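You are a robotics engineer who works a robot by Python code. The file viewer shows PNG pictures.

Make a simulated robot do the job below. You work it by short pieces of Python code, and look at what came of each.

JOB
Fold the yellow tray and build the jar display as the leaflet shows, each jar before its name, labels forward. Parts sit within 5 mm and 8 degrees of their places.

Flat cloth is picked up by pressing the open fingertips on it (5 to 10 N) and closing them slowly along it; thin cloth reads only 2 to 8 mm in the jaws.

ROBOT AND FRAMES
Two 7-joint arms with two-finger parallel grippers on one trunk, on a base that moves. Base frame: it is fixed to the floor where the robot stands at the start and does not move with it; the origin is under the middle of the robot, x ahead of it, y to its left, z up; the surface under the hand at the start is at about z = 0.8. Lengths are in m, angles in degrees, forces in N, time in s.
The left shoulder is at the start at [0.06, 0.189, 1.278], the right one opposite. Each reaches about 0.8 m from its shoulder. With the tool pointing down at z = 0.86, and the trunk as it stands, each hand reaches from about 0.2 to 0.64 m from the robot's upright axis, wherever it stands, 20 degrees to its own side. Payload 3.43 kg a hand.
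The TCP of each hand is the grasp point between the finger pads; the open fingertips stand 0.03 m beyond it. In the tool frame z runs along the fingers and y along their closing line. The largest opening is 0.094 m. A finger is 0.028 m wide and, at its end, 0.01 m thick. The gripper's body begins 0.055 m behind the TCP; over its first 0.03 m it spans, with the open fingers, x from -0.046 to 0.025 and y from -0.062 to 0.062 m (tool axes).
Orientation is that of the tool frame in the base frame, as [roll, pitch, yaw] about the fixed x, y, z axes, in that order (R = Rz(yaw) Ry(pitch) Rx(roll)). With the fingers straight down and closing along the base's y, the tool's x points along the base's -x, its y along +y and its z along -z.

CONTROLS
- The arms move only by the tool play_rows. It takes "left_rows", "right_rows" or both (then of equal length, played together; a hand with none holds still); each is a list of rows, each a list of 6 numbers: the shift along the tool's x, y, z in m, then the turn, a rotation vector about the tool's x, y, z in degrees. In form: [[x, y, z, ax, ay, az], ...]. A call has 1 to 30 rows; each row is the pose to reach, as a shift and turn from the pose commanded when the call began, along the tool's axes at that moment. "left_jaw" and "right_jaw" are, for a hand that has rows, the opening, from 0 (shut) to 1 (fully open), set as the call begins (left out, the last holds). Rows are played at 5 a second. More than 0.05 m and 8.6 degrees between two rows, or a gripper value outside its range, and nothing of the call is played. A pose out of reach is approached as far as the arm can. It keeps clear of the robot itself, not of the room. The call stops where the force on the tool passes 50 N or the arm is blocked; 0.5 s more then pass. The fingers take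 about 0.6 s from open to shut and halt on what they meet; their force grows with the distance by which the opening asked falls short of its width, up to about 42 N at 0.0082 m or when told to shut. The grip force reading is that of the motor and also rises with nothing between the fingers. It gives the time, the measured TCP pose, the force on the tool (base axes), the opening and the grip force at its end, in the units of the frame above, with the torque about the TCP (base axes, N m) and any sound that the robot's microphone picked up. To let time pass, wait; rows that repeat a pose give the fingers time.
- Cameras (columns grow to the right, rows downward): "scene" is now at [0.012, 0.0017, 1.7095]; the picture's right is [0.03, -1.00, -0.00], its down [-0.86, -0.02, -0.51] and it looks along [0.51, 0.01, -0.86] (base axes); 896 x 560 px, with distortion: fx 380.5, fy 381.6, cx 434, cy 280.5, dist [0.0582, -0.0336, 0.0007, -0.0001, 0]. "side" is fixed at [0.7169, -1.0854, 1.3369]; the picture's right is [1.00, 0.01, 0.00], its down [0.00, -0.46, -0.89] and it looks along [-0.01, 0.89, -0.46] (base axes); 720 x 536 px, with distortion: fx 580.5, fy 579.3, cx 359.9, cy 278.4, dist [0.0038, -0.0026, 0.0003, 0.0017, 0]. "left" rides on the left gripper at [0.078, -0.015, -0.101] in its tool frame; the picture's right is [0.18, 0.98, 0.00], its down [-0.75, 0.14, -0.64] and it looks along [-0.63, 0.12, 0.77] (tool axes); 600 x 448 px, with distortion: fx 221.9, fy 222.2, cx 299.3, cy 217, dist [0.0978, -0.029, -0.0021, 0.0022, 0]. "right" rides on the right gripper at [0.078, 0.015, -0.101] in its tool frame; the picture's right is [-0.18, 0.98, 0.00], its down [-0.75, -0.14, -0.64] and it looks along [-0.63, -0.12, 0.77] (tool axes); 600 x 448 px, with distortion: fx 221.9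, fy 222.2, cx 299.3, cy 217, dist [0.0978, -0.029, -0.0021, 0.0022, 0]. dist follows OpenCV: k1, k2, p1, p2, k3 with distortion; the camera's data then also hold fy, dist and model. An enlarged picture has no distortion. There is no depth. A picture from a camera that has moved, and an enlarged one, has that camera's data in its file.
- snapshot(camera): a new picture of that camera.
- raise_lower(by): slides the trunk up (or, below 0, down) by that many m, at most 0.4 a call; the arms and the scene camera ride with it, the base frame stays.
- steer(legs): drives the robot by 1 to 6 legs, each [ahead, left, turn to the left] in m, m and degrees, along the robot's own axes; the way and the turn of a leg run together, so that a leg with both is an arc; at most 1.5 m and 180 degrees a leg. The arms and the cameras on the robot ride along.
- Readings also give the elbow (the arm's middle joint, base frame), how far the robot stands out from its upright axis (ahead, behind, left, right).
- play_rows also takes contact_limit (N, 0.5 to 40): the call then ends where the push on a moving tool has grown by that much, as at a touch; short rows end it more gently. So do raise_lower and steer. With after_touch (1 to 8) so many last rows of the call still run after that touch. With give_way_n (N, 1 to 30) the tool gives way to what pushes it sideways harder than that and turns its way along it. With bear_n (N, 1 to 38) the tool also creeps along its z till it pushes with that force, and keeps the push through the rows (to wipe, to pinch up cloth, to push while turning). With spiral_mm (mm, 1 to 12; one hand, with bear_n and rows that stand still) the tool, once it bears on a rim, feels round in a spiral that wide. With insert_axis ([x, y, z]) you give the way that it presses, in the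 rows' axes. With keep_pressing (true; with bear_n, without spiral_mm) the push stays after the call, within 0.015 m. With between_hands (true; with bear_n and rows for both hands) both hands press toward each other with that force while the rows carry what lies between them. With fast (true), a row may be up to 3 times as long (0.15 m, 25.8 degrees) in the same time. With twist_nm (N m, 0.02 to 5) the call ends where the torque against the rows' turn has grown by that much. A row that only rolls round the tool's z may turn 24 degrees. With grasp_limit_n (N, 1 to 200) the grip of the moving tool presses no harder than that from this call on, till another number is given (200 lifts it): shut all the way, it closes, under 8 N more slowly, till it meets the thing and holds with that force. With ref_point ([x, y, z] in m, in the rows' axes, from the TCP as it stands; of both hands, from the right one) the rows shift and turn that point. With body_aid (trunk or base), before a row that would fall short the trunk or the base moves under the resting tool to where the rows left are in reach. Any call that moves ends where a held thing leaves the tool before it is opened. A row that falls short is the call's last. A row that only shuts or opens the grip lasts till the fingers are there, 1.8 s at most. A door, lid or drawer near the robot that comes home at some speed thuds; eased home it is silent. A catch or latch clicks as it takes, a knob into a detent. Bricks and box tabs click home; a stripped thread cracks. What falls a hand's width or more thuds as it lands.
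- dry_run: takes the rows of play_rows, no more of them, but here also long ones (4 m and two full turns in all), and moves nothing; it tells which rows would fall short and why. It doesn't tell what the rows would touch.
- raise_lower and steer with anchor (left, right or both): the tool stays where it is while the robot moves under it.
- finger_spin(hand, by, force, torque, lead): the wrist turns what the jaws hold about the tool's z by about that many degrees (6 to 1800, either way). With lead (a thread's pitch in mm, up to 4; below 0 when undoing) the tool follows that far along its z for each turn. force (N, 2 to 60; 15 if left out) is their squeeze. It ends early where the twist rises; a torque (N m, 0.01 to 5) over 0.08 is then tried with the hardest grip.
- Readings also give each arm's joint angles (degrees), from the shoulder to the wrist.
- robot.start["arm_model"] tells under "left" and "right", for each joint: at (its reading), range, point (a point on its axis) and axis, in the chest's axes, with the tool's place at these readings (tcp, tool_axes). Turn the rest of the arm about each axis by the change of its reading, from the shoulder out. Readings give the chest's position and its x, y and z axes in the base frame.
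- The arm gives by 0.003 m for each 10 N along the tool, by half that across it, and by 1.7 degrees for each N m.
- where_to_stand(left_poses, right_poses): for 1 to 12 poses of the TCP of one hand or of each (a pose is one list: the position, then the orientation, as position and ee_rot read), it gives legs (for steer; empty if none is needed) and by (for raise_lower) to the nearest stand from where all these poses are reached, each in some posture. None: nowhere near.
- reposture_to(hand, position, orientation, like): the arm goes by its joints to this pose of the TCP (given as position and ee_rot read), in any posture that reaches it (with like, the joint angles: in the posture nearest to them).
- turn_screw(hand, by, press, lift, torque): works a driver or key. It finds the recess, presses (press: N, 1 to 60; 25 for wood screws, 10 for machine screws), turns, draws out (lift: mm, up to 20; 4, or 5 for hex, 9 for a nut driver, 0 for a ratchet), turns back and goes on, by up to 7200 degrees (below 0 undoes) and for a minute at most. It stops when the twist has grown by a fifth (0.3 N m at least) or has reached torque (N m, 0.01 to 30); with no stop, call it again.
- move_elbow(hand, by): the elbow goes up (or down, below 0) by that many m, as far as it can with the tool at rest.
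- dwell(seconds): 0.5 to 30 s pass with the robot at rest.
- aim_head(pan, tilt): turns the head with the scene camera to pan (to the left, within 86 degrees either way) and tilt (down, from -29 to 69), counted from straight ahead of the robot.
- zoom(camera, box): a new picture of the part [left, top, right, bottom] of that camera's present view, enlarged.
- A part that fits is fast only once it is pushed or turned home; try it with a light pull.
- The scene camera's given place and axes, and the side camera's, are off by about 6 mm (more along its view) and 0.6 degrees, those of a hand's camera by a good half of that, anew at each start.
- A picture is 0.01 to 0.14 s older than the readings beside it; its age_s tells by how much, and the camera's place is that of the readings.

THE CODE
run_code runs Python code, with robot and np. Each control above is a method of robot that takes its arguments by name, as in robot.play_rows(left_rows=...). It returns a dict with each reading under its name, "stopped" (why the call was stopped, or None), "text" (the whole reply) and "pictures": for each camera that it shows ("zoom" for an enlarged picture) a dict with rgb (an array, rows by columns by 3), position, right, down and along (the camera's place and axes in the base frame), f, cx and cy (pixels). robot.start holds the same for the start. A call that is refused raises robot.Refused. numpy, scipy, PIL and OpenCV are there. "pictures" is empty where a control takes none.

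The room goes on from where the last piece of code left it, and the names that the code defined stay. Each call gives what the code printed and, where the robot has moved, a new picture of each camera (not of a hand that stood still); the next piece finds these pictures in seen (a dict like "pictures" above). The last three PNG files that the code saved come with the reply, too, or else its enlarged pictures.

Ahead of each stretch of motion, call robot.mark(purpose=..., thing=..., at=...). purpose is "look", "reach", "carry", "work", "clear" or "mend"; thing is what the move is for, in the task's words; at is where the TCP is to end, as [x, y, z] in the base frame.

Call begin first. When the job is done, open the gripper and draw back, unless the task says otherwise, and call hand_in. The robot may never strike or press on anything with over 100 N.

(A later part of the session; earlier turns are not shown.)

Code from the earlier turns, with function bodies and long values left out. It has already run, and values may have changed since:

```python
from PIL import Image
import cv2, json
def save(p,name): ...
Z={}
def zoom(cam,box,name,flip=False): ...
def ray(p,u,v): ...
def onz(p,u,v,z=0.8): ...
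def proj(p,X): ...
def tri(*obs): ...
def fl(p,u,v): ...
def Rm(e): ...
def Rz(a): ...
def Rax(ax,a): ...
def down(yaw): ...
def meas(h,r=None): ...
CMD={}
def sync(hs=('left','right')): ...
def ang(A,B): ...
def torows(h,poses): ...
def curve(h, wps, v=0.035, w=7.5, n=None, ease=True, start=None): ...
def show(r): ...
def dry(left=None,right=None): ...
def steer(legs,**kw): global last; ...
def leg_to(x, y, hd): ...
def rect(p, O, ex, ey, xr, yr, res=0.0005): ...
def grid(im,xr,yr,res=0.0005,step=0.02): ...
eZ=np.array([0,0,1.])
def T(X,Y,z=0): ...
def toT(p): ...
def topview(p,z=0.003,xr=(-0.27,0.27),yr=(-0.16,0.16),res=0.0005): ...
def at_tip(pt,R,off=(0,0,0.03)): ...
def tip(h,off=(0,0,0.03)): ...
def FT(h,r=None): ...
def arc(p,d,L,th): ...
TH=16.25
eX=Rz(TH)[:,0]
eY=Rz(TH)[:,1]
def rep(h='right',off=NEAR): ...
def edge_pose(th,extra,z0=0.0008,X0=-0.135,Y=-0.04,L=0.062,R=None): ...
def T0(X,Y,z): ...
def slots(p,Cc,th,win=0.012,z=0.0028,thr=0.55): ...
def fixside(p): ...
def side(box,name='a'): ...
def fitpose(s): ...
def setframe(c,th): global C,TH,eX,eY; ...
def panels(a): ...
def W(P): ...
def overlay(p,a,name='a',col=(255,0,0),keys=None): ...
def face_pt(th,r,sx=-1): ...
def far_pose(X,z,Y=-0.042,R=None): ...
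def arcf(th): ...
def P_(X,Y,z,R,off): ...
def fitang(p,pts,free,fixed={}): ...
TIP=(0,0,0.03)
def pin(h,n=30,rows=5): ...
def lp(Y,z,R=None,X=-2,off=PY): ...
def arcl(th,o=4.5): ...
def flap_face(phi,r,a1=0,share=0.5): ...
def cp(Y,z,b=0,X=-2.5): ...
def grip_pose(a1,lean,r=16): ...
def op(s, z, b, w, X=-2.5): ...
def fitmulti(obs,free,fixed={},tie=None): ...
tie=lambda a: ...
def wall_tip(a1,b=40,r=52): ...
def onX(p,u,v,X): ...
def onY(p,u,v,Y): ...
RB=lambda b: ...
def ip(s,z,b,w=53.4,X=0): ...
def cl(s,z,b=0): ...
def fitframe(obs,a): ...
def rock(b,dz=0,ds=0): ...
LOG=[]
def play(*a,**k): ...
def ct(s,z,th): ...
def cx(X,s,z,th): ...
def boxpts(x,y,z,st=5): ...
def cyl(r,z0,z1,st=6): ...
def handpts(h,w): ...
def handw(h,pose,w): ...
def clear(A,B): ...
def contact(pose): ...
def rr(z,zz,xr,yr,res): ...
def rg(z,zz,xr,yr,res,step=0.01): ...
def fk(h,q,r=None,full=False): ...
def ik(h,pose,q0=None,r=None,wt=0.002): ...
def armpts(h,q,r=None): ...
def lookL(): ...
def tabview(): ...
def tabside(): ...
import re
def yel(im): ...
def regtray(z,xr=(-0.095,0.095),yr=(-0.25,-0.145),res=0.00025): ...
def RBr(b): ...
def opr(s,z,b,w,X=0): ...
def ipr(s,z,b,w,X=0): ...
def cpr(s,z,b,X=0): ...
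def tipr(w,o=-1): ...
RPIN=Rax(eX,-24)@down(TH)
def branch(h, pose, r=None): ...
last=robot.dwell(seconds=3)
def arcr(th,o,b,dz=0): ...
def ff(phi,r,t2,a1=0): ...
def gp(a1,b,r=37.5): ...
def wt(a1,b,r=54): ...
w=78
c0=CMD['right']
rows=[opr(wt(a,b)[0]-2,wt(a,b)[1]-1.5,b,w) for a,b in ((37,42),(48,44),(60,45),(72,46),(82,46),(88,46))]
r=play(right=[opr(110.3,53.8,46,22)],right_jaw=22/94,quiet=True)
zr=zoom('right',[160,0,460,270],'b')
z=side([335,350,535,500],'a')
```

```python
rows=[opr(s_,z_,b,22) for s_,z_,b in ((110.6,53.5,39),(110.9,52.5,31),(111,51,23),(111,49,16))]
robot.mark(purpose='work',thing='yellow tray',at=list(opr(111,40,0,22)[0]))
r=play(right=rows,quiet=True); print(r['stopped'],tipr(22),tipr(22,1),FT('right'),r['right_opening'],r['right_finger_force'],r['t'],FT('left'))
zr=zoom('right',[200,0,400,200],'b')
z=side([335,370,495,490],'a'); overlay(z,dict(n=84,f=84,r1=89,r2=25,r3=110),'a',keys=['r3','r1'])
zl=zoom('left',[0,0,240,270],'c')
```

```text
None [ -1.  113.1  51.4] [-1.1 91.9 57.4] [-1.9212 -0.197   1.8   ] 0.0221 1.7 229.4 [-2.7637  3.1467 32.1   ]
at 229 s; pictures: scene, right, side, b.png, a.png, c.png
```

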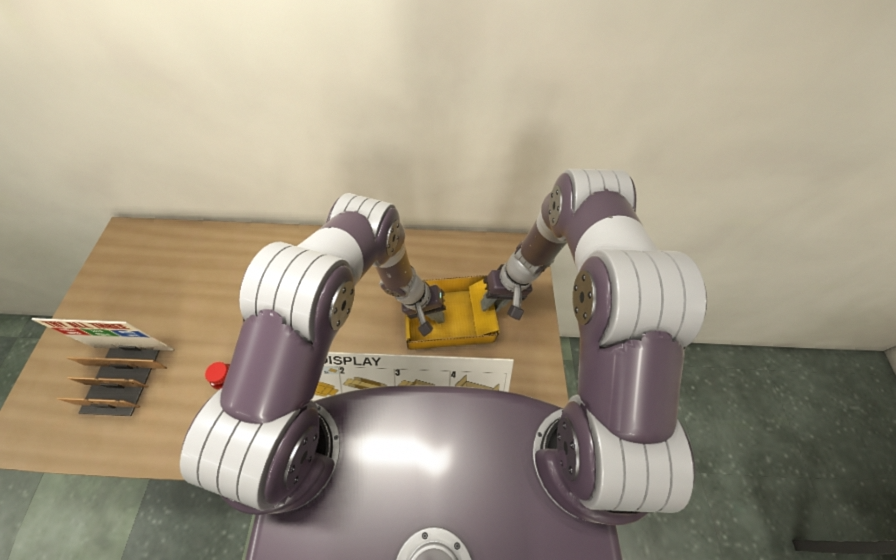

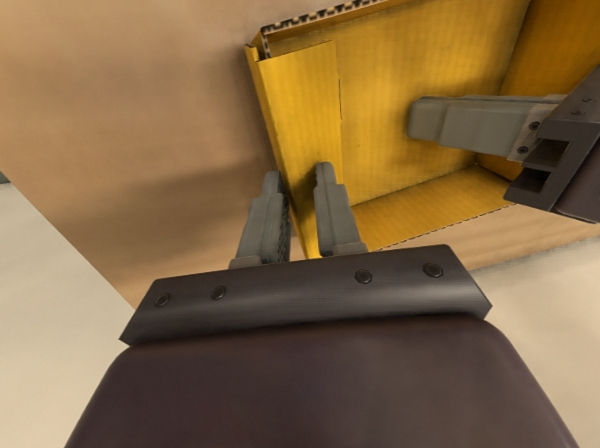

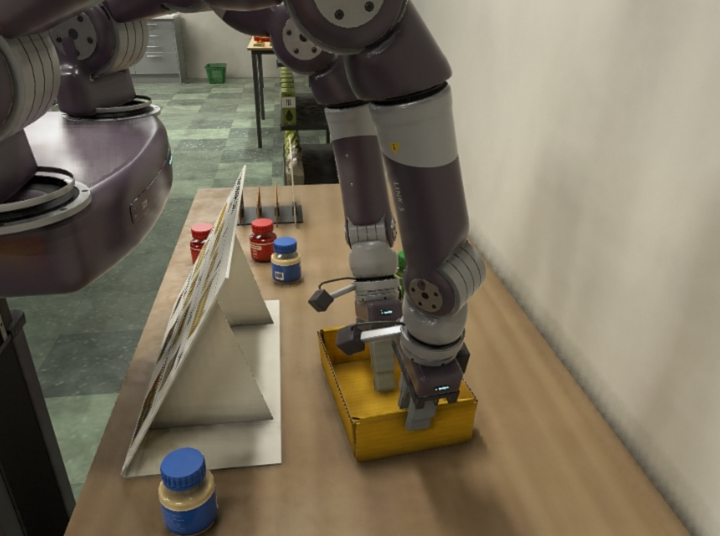

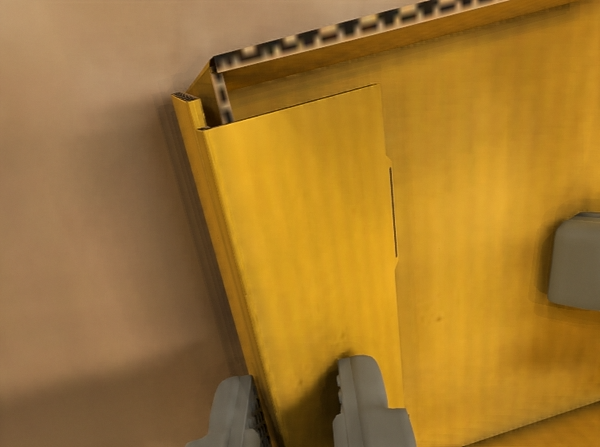

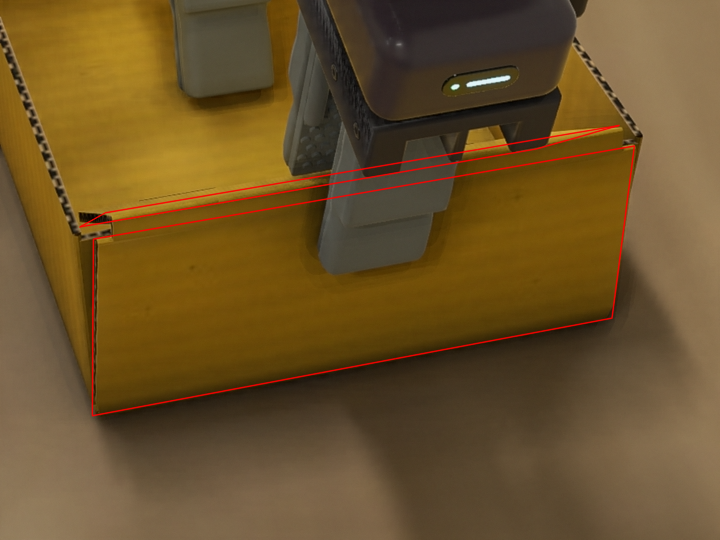

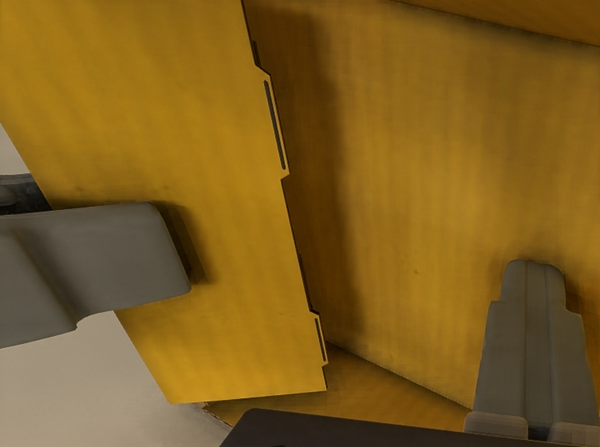

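```python
rows=[opr(s_,z_,b,22) for s_,z_,b in ((110.7,46,10),(110.3,42,4),(110.2,39,0),(110.2,37.5,-1))]
r=play(right=rows,quiet=True); print(r['stopped'],tipr(22),tipr(22,1),FT('right'),r['right_opening'],r['right_finger_force'],r['t'],FT('left'))
zr=zoom('right',[220,10,360,150],'b')
z=side([335,370,495,490],'a'); overlay(z,dict(n=84,f=84,r1=89,r2=30,r3=122),'a',keys=['r3','r1'])
zl=zoom('left',[0,0,240,270],'c')
```

```text
None [  0.8 110.9  41.9] [ 0.7 88.9 41.5] [-0.7099 -3.3311  9.6   ] 0.0228 4.2 230.4 [-3.0697  3.5421 31.    ]
at 230 s; pictures: scene, right, side, b.png, a.png, c.png
```

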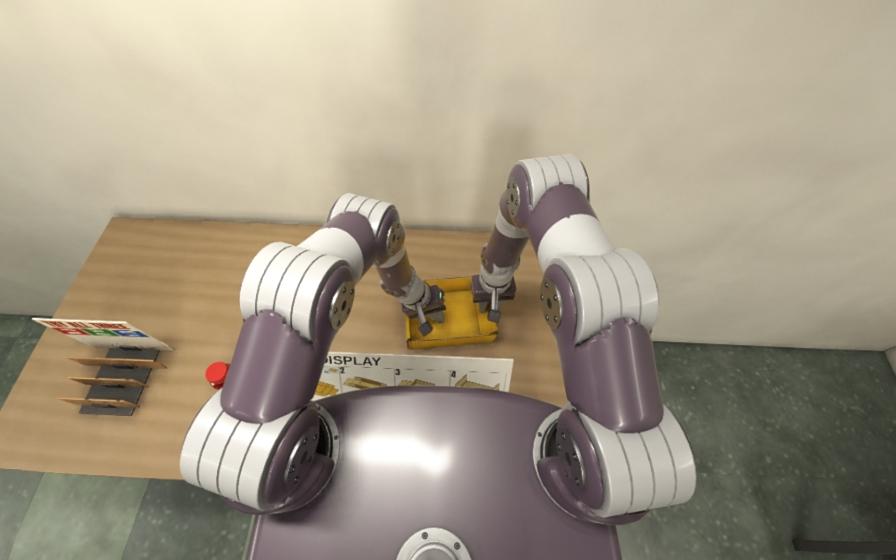

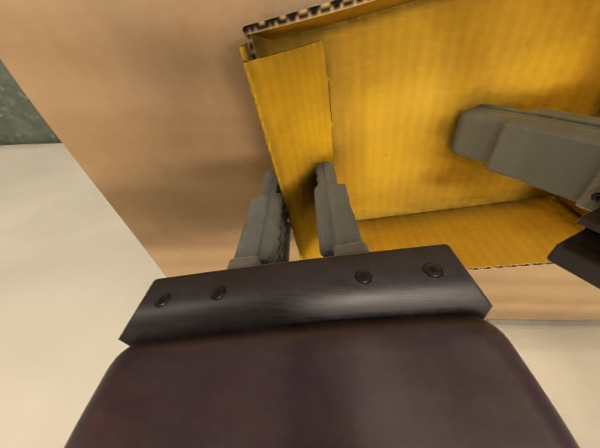

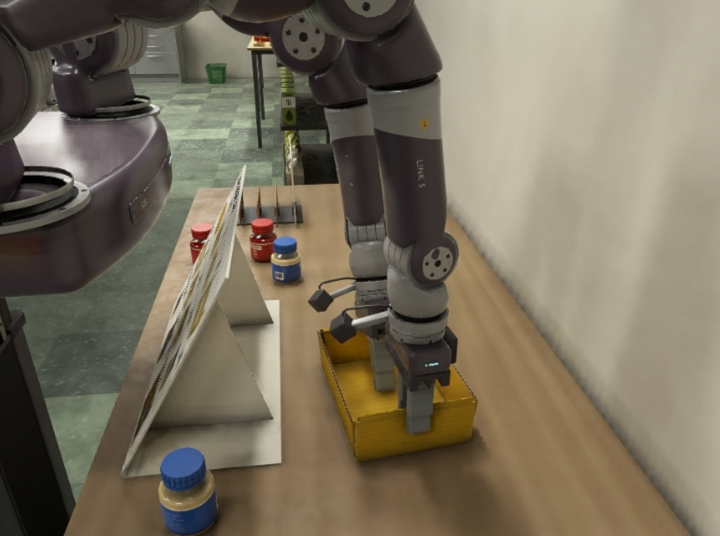

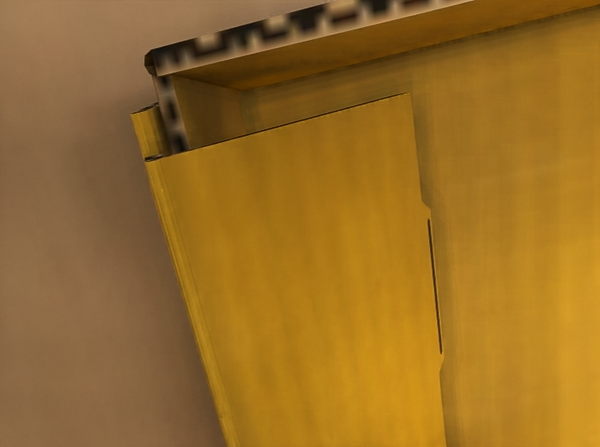

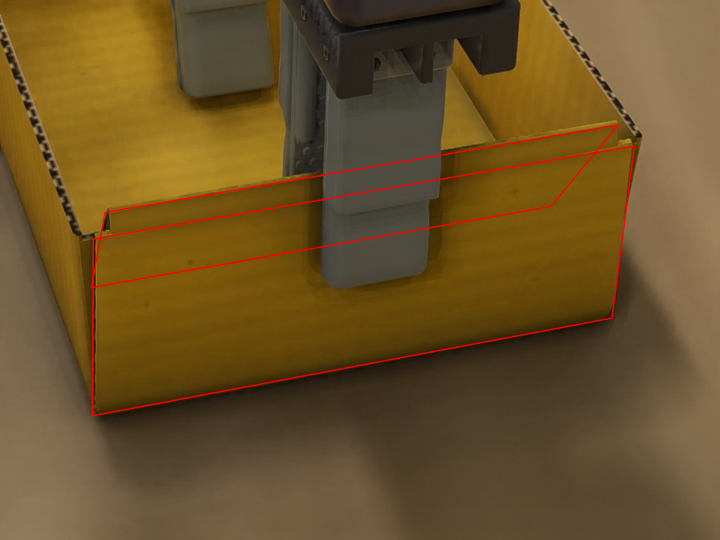

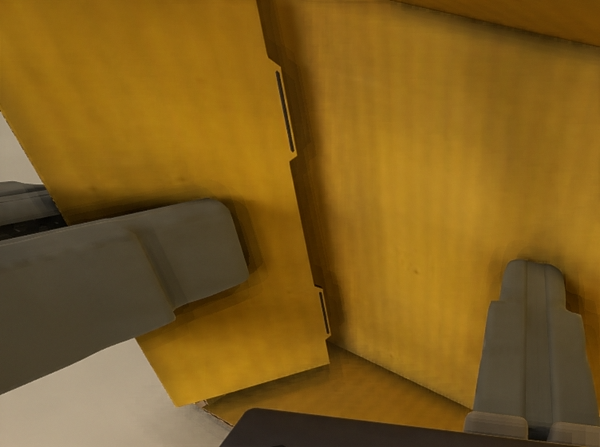

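```python
rows=[cpr(104.6,39.5,-1),cpr(105,39.5,-1)]
robot.mark(purpose='work',thing='yellow tray',at=list(rows[-1][0]))
r=play(right=rows,right_jaw=0.0,quiet=True); print(r['stopped'],tipr(0),FT('right'),r['right_opening'],r['right_finger_force'],r['t'],FT('left'))
zr=zoom('right',[220,10,360,150],'b')
z=side([335,370,495,490],'a'); overlay(z,dict(n=84,f=84,r1=90,r2=50,r3=122),'a',keys=['r3','r1'])
zl=zoom('left',[0,0,240,270],'c')
RH=handw('right',meas('right'),10); qr=np.array(last['right_joint angles'])
RHk=handw('right',cpr(106.3,38.5,-8),13); qk,_=ik('right',cpr(106.3,38.5,-8))
offF=np.array([0,-0.052,0.03])
for yaw,g,lean in [(-80,20,8),(-80,25,8),(-70,25,8),(-60,25,10),(-90,25,8)]:
    R=Rax(eY,lean)@Rax(eX,-g)@down(TH+yaw); ps=P_(60,-104,64,R,offF)
    q,e=ik('left',ps); H=handw('left',ps,94)
    print(yaw,g,lean,np.round(q),round(e,1),'hands',round(clear(H,RH)),round(clear(H,RHk)),'arms',round(clear(armpts('left',q),armpts('right',qr))),round(clear(armpts('left',q),armpts('right',qk))),np.round(toT(ps[0])*1000))
print(last['left_joint angles'])
```

```text
None [  0.8 103.1  41.7] [-2.6086  5.5933  3.9   ] 0.0133 41.1 231.2 [-3.9529  1.0886 30.8   ]
-80 20 8 [-23. 103. -12.  36.  27.  53. -66.] 0.2 hands 12 9 arms 147 129 [114. -85.  82.]
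-80 25 8 [-21.  94.   4.  31.  34.  50. -73.] 0.0 hands 13 10 arms 153 140 [114. -83.  80.]
-70 25 8 [-21.  92.   6.  34.  35.  49. -65.] 0.0 hands 13 8 arms 155 144 [111. -75.  77.]
-60 25 10 [-20.  93.   6.  34.  36.  51. -55.] 0.0 hands 13 8 arms 160 148 [107. -68.  72.]
-90 25 8 [-22.  96.   2.  29.  33.  52. -81.] 0.0 hands 13 12 arms 150 135 [115. -91.  84.]
[-16.1, 63.5, 40.1, 66.9, 89.8, 22.6, -66.2]
at 233 s; pictures: scene, right, side, b.png, a.png, c.png
```

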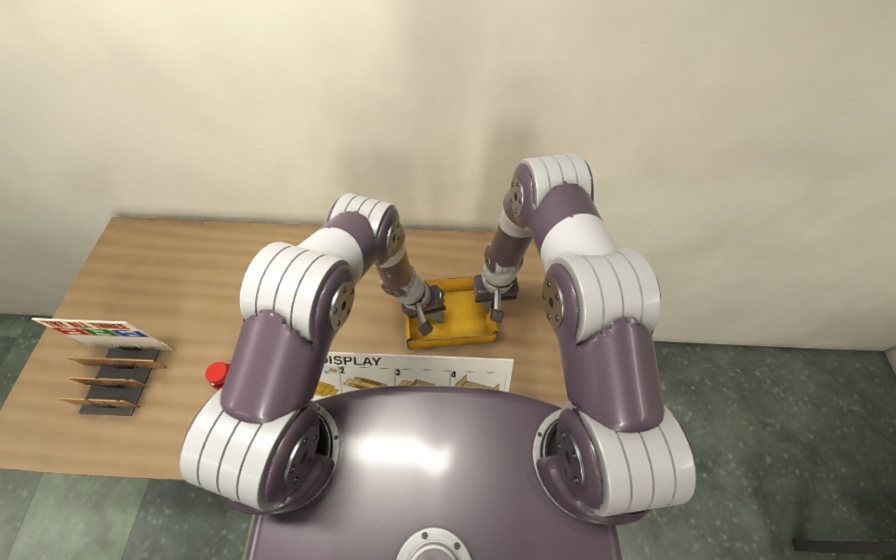

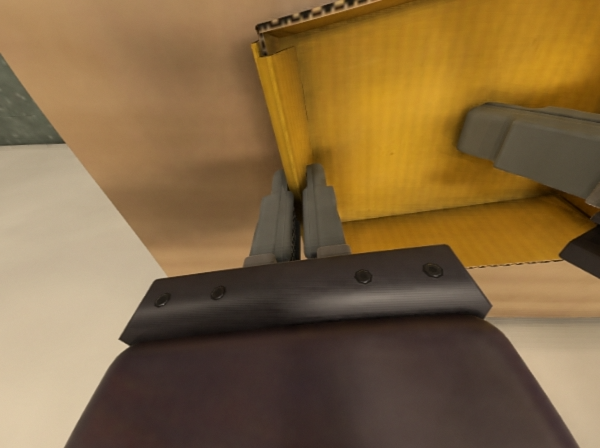

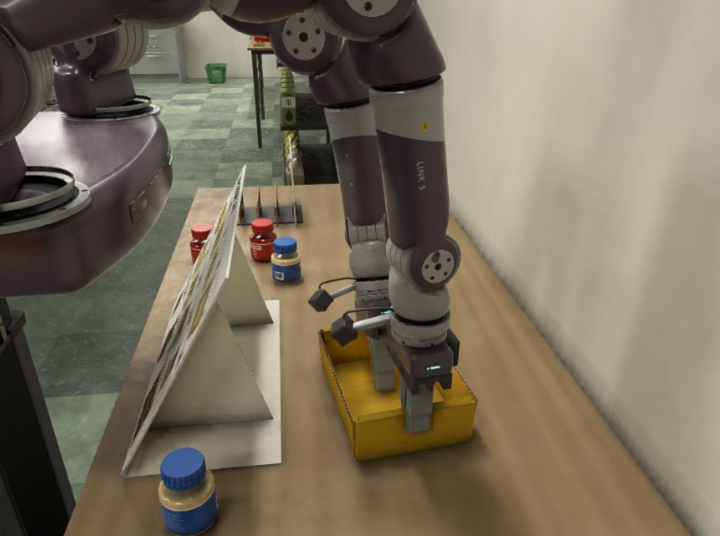

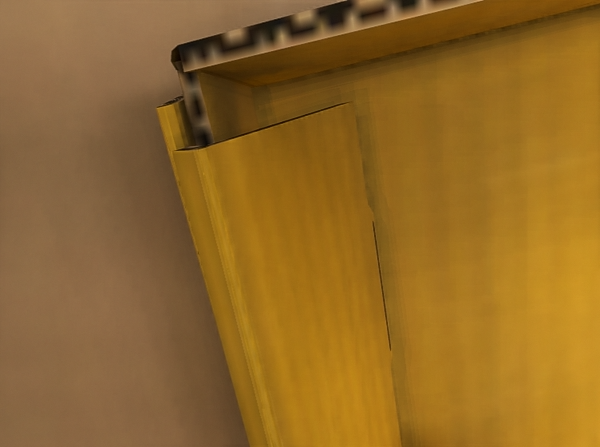

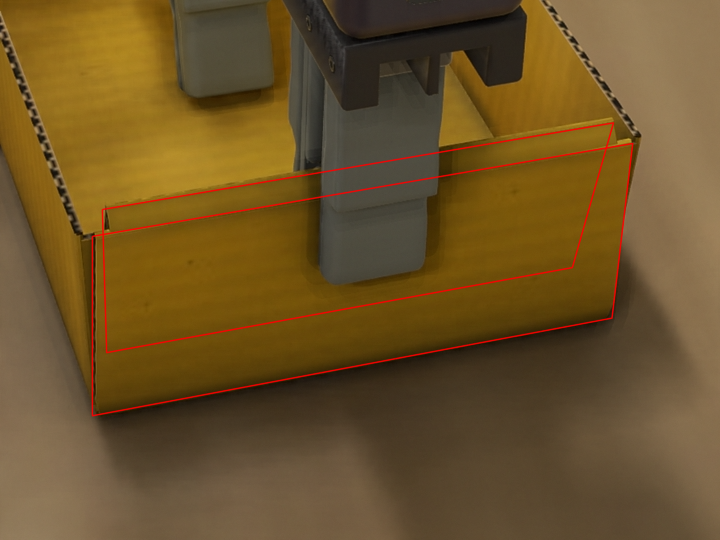

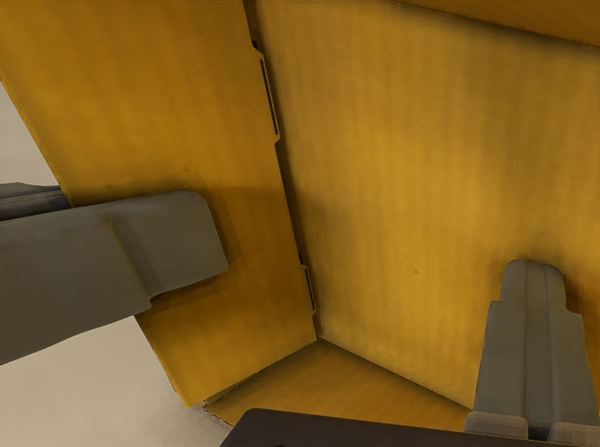

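```python
RPl=Rax(eY,8)@Rax(eX,-23)@down(TH-82)
p,R=meas('left'); CMD['left']=(p-eZ*0.010,R)
A=[P_(2,17,8,RPIN,TIP),P_(8,18,38,Rax(eX,-24)@down(TH-5),TIP),P_(22,17,70,Rax(eX,-24)@down(TH-13),TIP),P_(42,12,96,Rax(eY,2)@Rax(eX,-24)@down(TH-21),TIP)]
B=curve('left',[P_(85,-5,108,Rax(eY,5)@Rax(eX,-23)@down(TH-52),TIP),P_(66,-60,100,RPl,offF),P_(63,-94,90,RPl,offF),P_(62,-104,79,RPl,offF)],start=A[-1],w=8.2)
for ps,w_ in [(a,0) for a in A]+[(b,94) for b in B]:
    q,e=ik('left',ps); t=[np.round(toT(ps[0]+ps[1]@np.array([0,o*(w_/2000+0.005),0.03]))*1000) for o in (1,-1)]
    print(t,'hands',round(clear(handw('left',ps,w_),RH)),'arms',round(clear(armpts('left',q),armpts('right',qr))),round(e,1))
dry(left=A+B)
```

```text
[array([ 2., 22.,  6.]), array([ 2., 12., 10.])] hands 50 arms 193 0.0
[array([ 8., 23., 36.]), array([ 8., 13., 40.])] hands 46 arms 189 0.0
[array([23., 21., 68.]), array([21., 13., 72.])] hands 43 arms 188 0.0
[array([44., 16., 94.]), array([40.,  8., 98.])] hands 46 arms 188 0.0
[array([69., 53., 79.]), array([ 27., -33., 119.])] hands 10 arms 188 0.0
[array([86., 47., 85.]), array([ 32., -34., 123.])] hands 9 arms 188 0.0
[array([102.,  39.,  89.]), array([ 37., -34., 125.])] hands 12 arms 189 0.0
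[array([117.,  30.,  91.]), array([ 42., -34., 125.])] hands 15 arms 189 0.0
[array([131.,  19.,  92.]), array([ 48., -35., 123.])] hands 20 arms 191 0.0
[array([145.,   5.,  91.]), array([ 55., -39., 119.])] hands 25 arms 191 0.0
[array([156., -13.,  87.]), array([ 61., -45., 112.])] hands 28 arms 188 0.0
[array([165., -35.,  83.]), array([ 65., -54., 104.])] hands 26 arms 183 0.0
[array([167., -59.,  77.]), array([ 66., -73.,  97.])] hands 17 arms 172 0.0
[array([164., -84.,  68.]), array([ 63., -97.,  88.])] hands 12 arms 156 0.0
[array([163., -91.,  59.]), array([  62., -104.,   79.])] hands 12 arms 152 0.0
every row is in reach
at 234 s; pictures: scene, side
```

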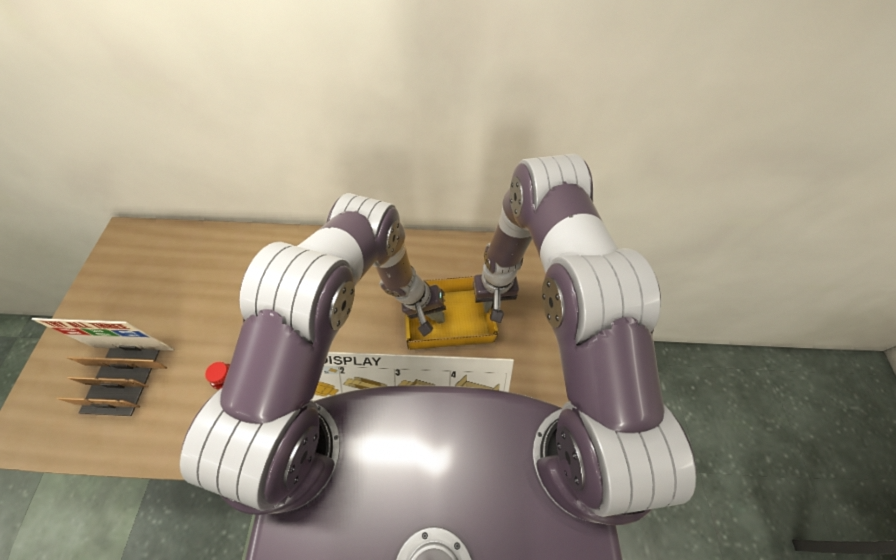

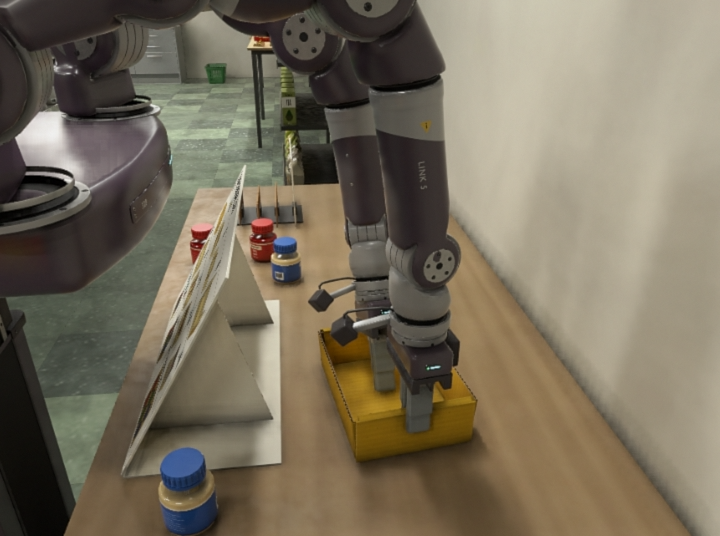

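```python
A=[P_(2,17,8,RPIN,TIP),P_(9,21,38,Rax(eX,-24)@down(TH-6),TIP),P_(26,26,72,Rax(eX,-24)@down(TH-14),TIP),P_(52,28,100,Rax(eY,2)@Rax(eX,-24)@down(TH-22),TIP)]
robot.mark(purpose='reach',thing='yellow tray',at=list(P_(62,-104,79,RPl,offF)[0]))
r=play(left=A,quiet=True); rep('left',TIP); print(tipr(0),FT('right'))
dz=meas('left')[0]-CMD['left'][0]; print(dz*1000)
if np.linalg.norm(dz)>0.004: sync(['left'])
B=curve('left',[P_(92,4,108,Rax(eY,5)@Rax(eX,-23)@down(TH-54),TIP),P_(68,-60,100,RPl,offF),P_(64,-94,90,RPl,offF),P_(62.5,-104,79,RPl,offF)],w=8.2)
print([round(clear(handw('left',ps,94),RH)) for ps in B])
r=play(left=B,left_jaw=1.0,quiet=True); rep('left',offF); print(tipr(0),FT('right'),r['right_opening'],r['left_joint angles'])
zr=zoom('right',[220,10,360,150],'b')
z=side([335,370,495,490],'a')
zl=zoom('left',[100,0,400,224],'c')
```

```text
None tip [50.8244 27.0566 96.471 ] cmd [ 52.  28. 100.] F [-0.2892  0.0797  0.5   ] T [-0.03, 0.0, 0.0] other F [-1.1402  0.0028  6.3   ]
[  2.7 104.9  42.8] [-1.1402  0.0028  6.3   ]
[-0.6497 -1.5007 -3.3897]
[26, 27, 27, 28, 29, 32, 33, 29, 18, 13, 12]
None tip [  60.4288 -106.4291   73.9387] cmd [  62.5 -104.    79. ] F [ 0.0168 -0.3158  0.2   ] T [-0.04, -0.01, 0.0] other F [-1.1737  0.6344  8.4   ]
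[  2.6 104.9  42.8] [-1.1737  0.6344  8.4   ] 0.0079 [-22.5, 92.0, 3.3, 34.0, 30.9, 50.6, -71.0]
at 239 s; pictures: scene, left, side, b.png, a.png, c.png
```

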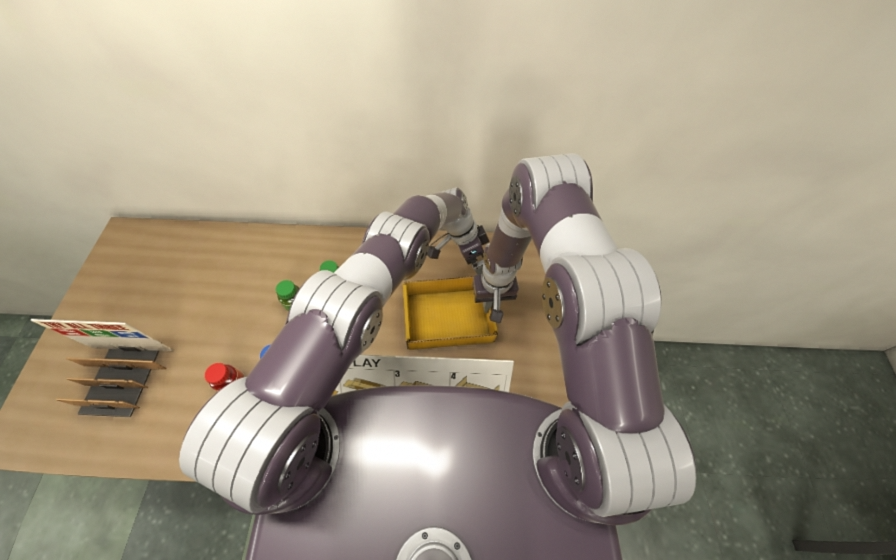

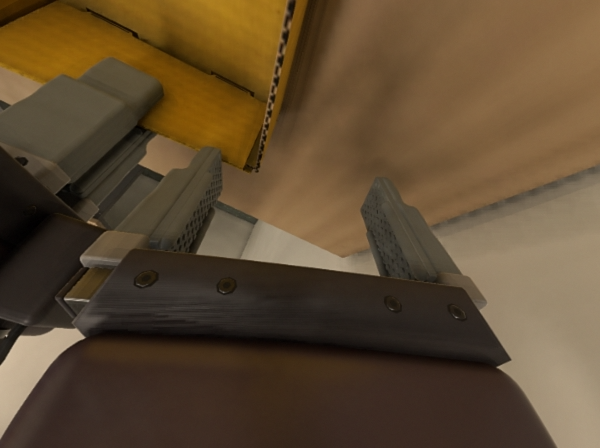

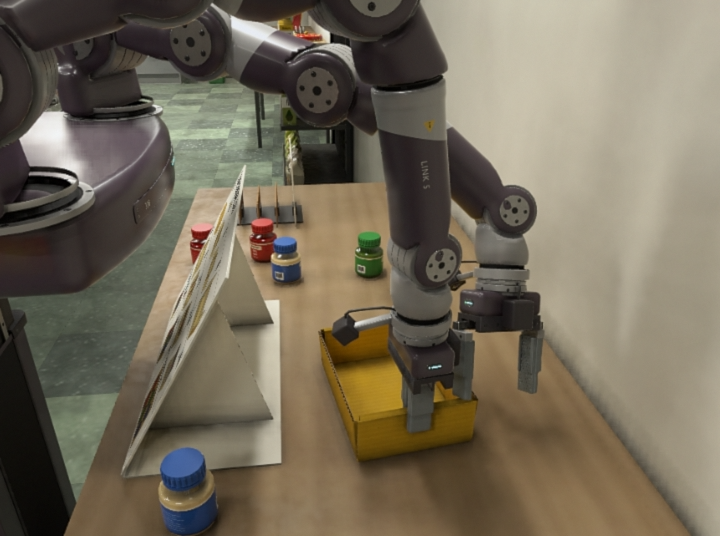

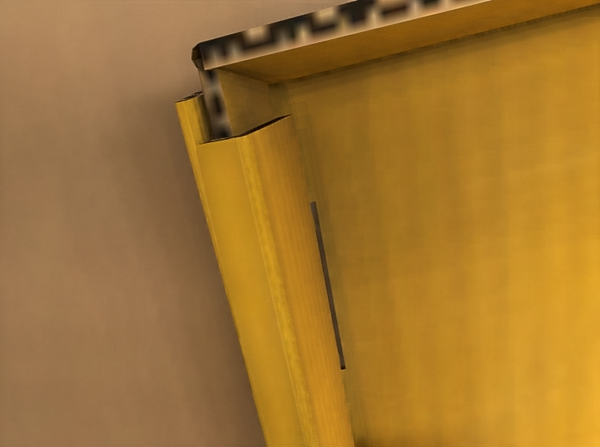

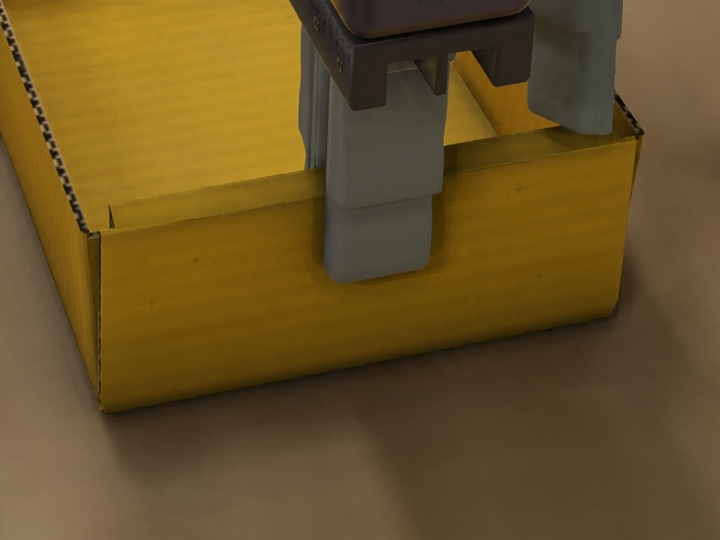

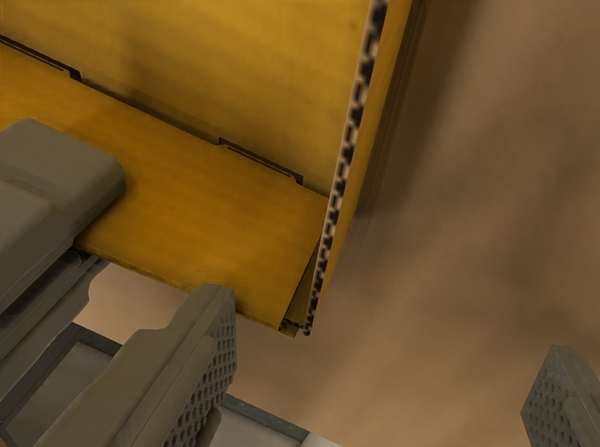

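```python
def tabL():
    z=robot.zoom(camera='left',box=[185,50,275,117])['pictures']['zoom']
    a=np.clip((z['rgb']/255.)**0.6*255*1.2,0,255).astype(np.uint8)
    z=robot.zoom(camera='right',box=[235,10,345,140])['pictures']['zoom']
    return np.concatenate([a,z['rgb']])
p,R=CMD['left']; ax=-eZ*np.cos(np.radians(8))+eY*np.sin(np.radians(8))
t0_=tabL()
robot.mark(purpose='work',thing='yellow tray',at=list(meas('left')[0]-[0,0,0.008]))
r=play(left=[(p-eZ*0.003+eY*0.001,R)]+[(p-eZ*0.006+eY*0.0015,R)]*5,bear_n=35,keep_pressing=True,insert_axis=list(map(float,R.T@ax)),quiet=True); rep('left',offF); print(tipr(0),r['right_opening'],r['right_finger_force'])
pR,RR_=CMD['right']; g=(pR+eZ*0.002+eX*0.0,RR_)
r=play(right=[g]*5,right_jaw=0.0,grasp_limit_n=5,quiet=True); rep('left',offF); print(tipr(0),r['right_opening'],r['right_finger_force'],r['left_joint angles'])
Image.fromarray(np.concatenate([t0_,tabL()],1)).save('a.png')
z=side([335,370,495,490],'b')
```

```text
None tip [  61.1308 -105.453    69.7926] cmd [  61.1308 -105.453    69.7926] F [-2.9766 -6.3268 30.03  ] T [-1.08, 1.44, 0.27] other F [3.0472 0.8204 6.24  ]
[  2.6 104.8  42.8] 0.0079 41.4
  >> heard: click, click
None tip [  61.6035 -104.2257   67.0765] cmd [  61.1308 -105.453    69.7926] F [-3.0167 -4.4384 30.91  ] T [-1.08, 1.5, 0.16] other F [ 2.8982  0.1665 -2.01  ]
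[  3.3 105.2  40.4] 0.0095 3.4 [-21.3, 100.8, -2.3, 26.3, 31.5, 56.9, -69.7]
at 242 s; pictures: scene, left, side, a.png, b.png
```

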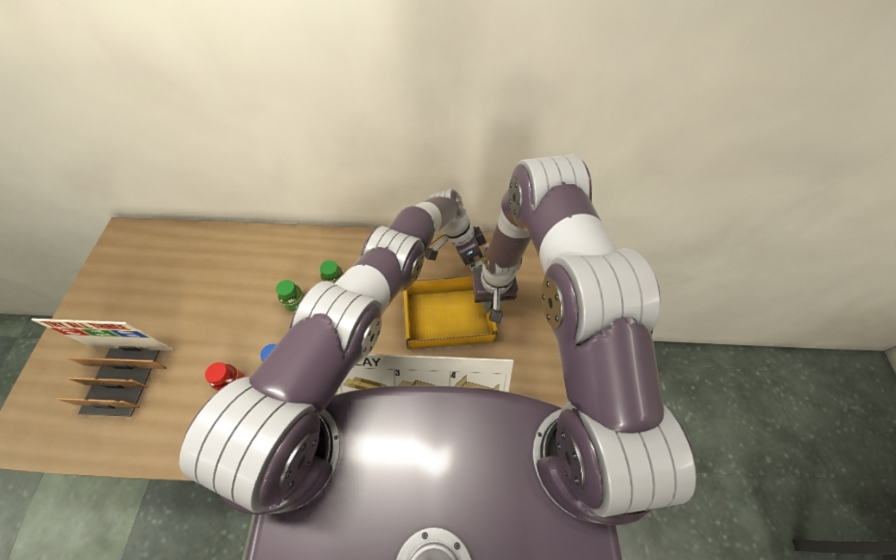

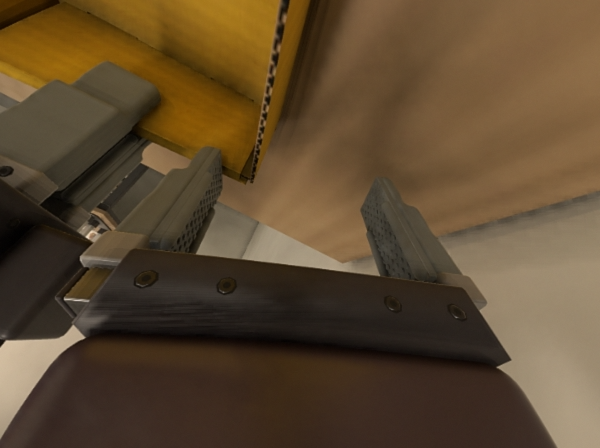

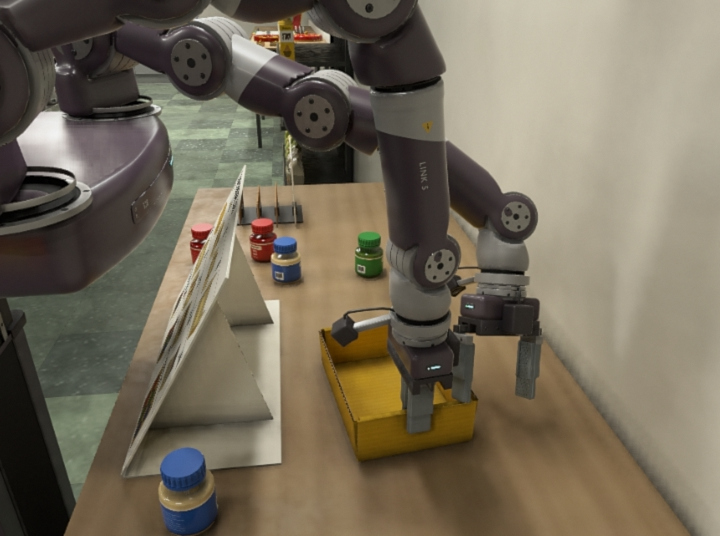

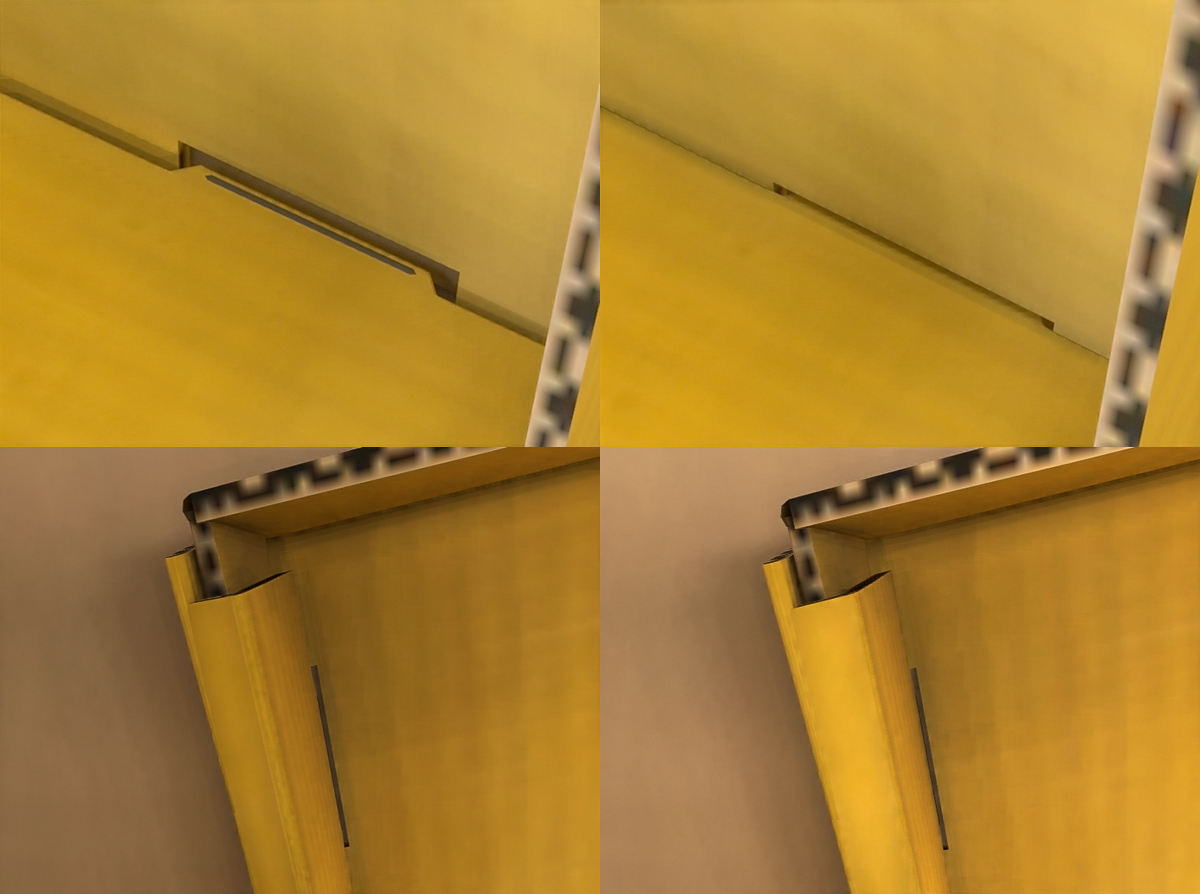

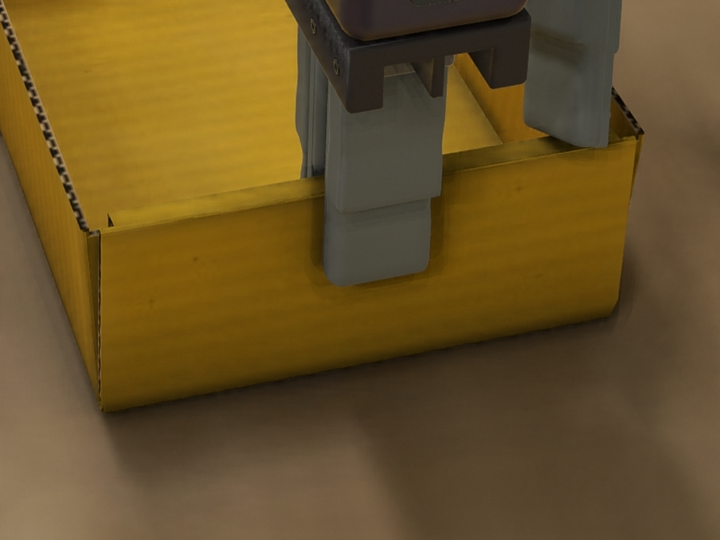

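```python
print([ (re.search(r't: ([\d.]+)',t).group(1),l) for t in LOG for l in t.split('\n') if 'heard' in l])
z=side([320,315,440,404],None); Z['sl2']=z
r_=rect(z,T(0,0.1011,0),eX,eZ,(-0.085,0.085),(-0.01,0.075),0.000125)
r_=np.clip((r_/255.)**0.7*255*1.2,0,255).astype(np.uint8).copy()
for zz in (0,2.8,5.9,65.4,70):
    v=int((75-zz)/0.125); cv2.line(r_,(0,v),(40,v),(255,0,0),1); cv2.line(r_,(640,v),(720,v),(255,0,0),1)
Image.fromarray(r_).save('a.png')
pr=robot.snapshot(camera='right')['pictures']['right']; print(proj(pr,W(np.array([[0.04,0.1,0.003],[-0.04,0.1,0.003]]))))
ps_=robot.snapshot(camera='scene')['pictures']['scene']
zoom('scene',[385,262,525,358],'b')
```

```text
[('242.0', 'heard: click, click')]
[[584.4372 154.1093]
 [655.5224  23.6465]]
at 242 s; pictures: a.png, b.png
```

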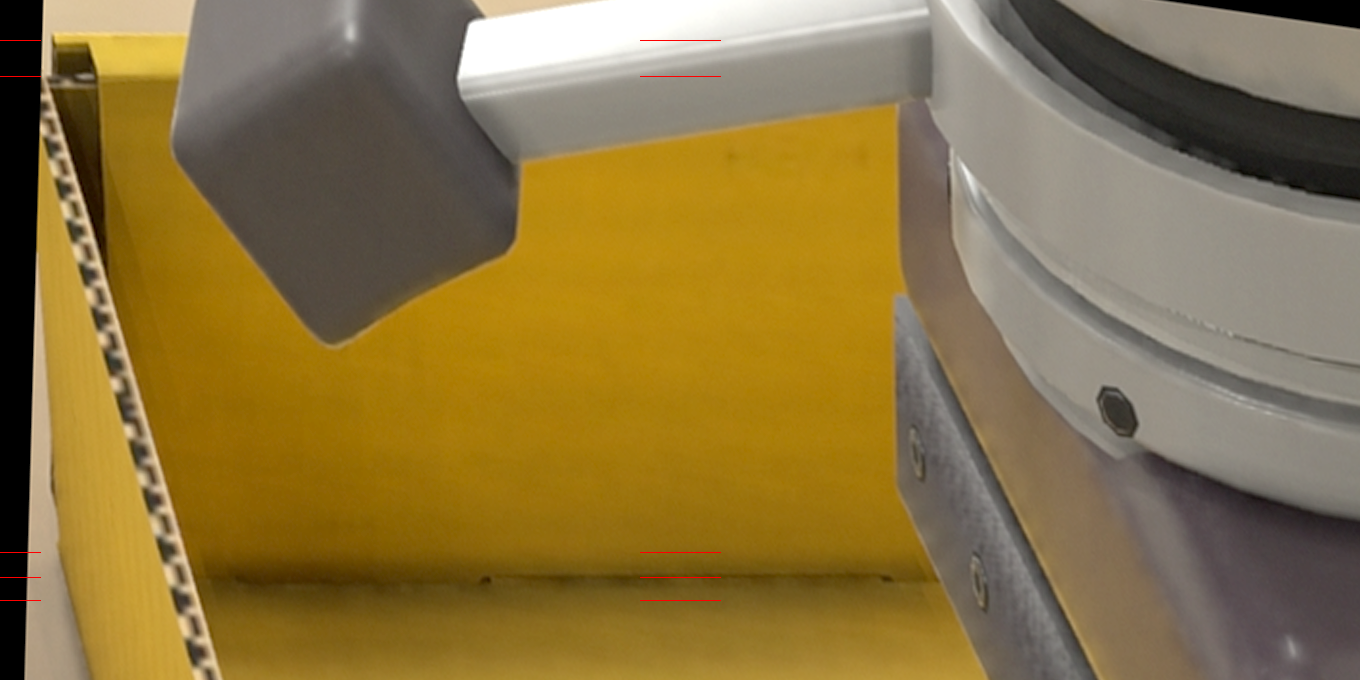

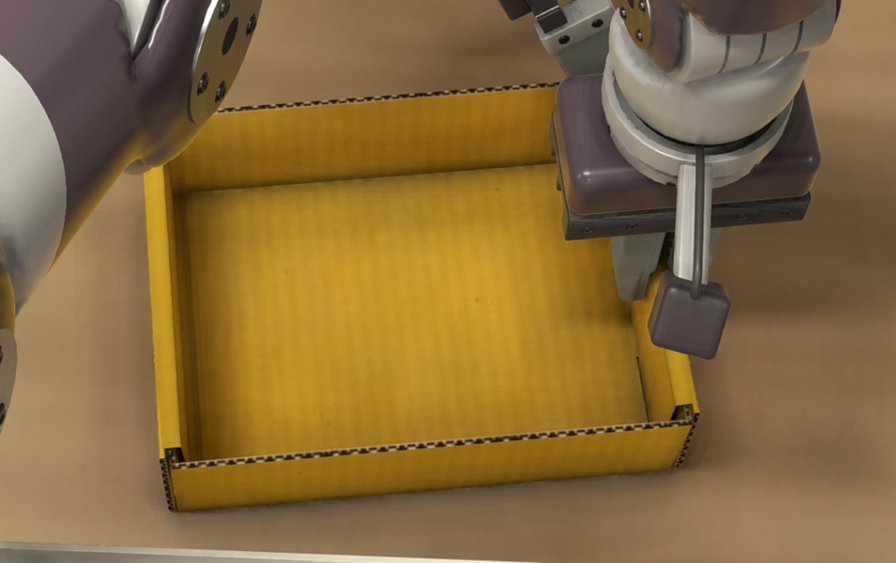

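```python
Image.fromarray(Z['above']['rgb']).save('a.png'); Image.fromarray(Z['s67']['rgb']).save('b.png')
im=Image.new('RGB',(1500,1010)); im.paste(Image.fromarray(Z['rackL0']['rgb'][::-1,::-1]),(0,0)); im.paste(Image.fromarray(Z['rackS0']['rgb']),(604,0)); im.paste(Image.fromarray(Z['rackSide0']['rgb']),(0,470)); im.save('c.png')
for k in ('rackL0','rackS0','rackSide0','jarsS0','above'): print(k,Z[k]['rgb'].shape,Z[k]['position'],Z[k]['f'])
```

```text
rackL0 (447, 600, 3) [0.3216 0.1033 1.2427] 619.8
rackS0 (563, 896, 3) [0.012  0.0017 1.7095] 1872.9
rackSide0 (540, 720, 3) [ 0.7169 -1.0854  1.3369] 3472.2
jarsS0 (563, 896, 3) [0.012  0.0017 1.7095] 1231.9
above (563, 896, 3) [ 0.1013 -0.4257  1.7095] 5669.6
at 242 s; pictures: a.png, b.png, c.png
```

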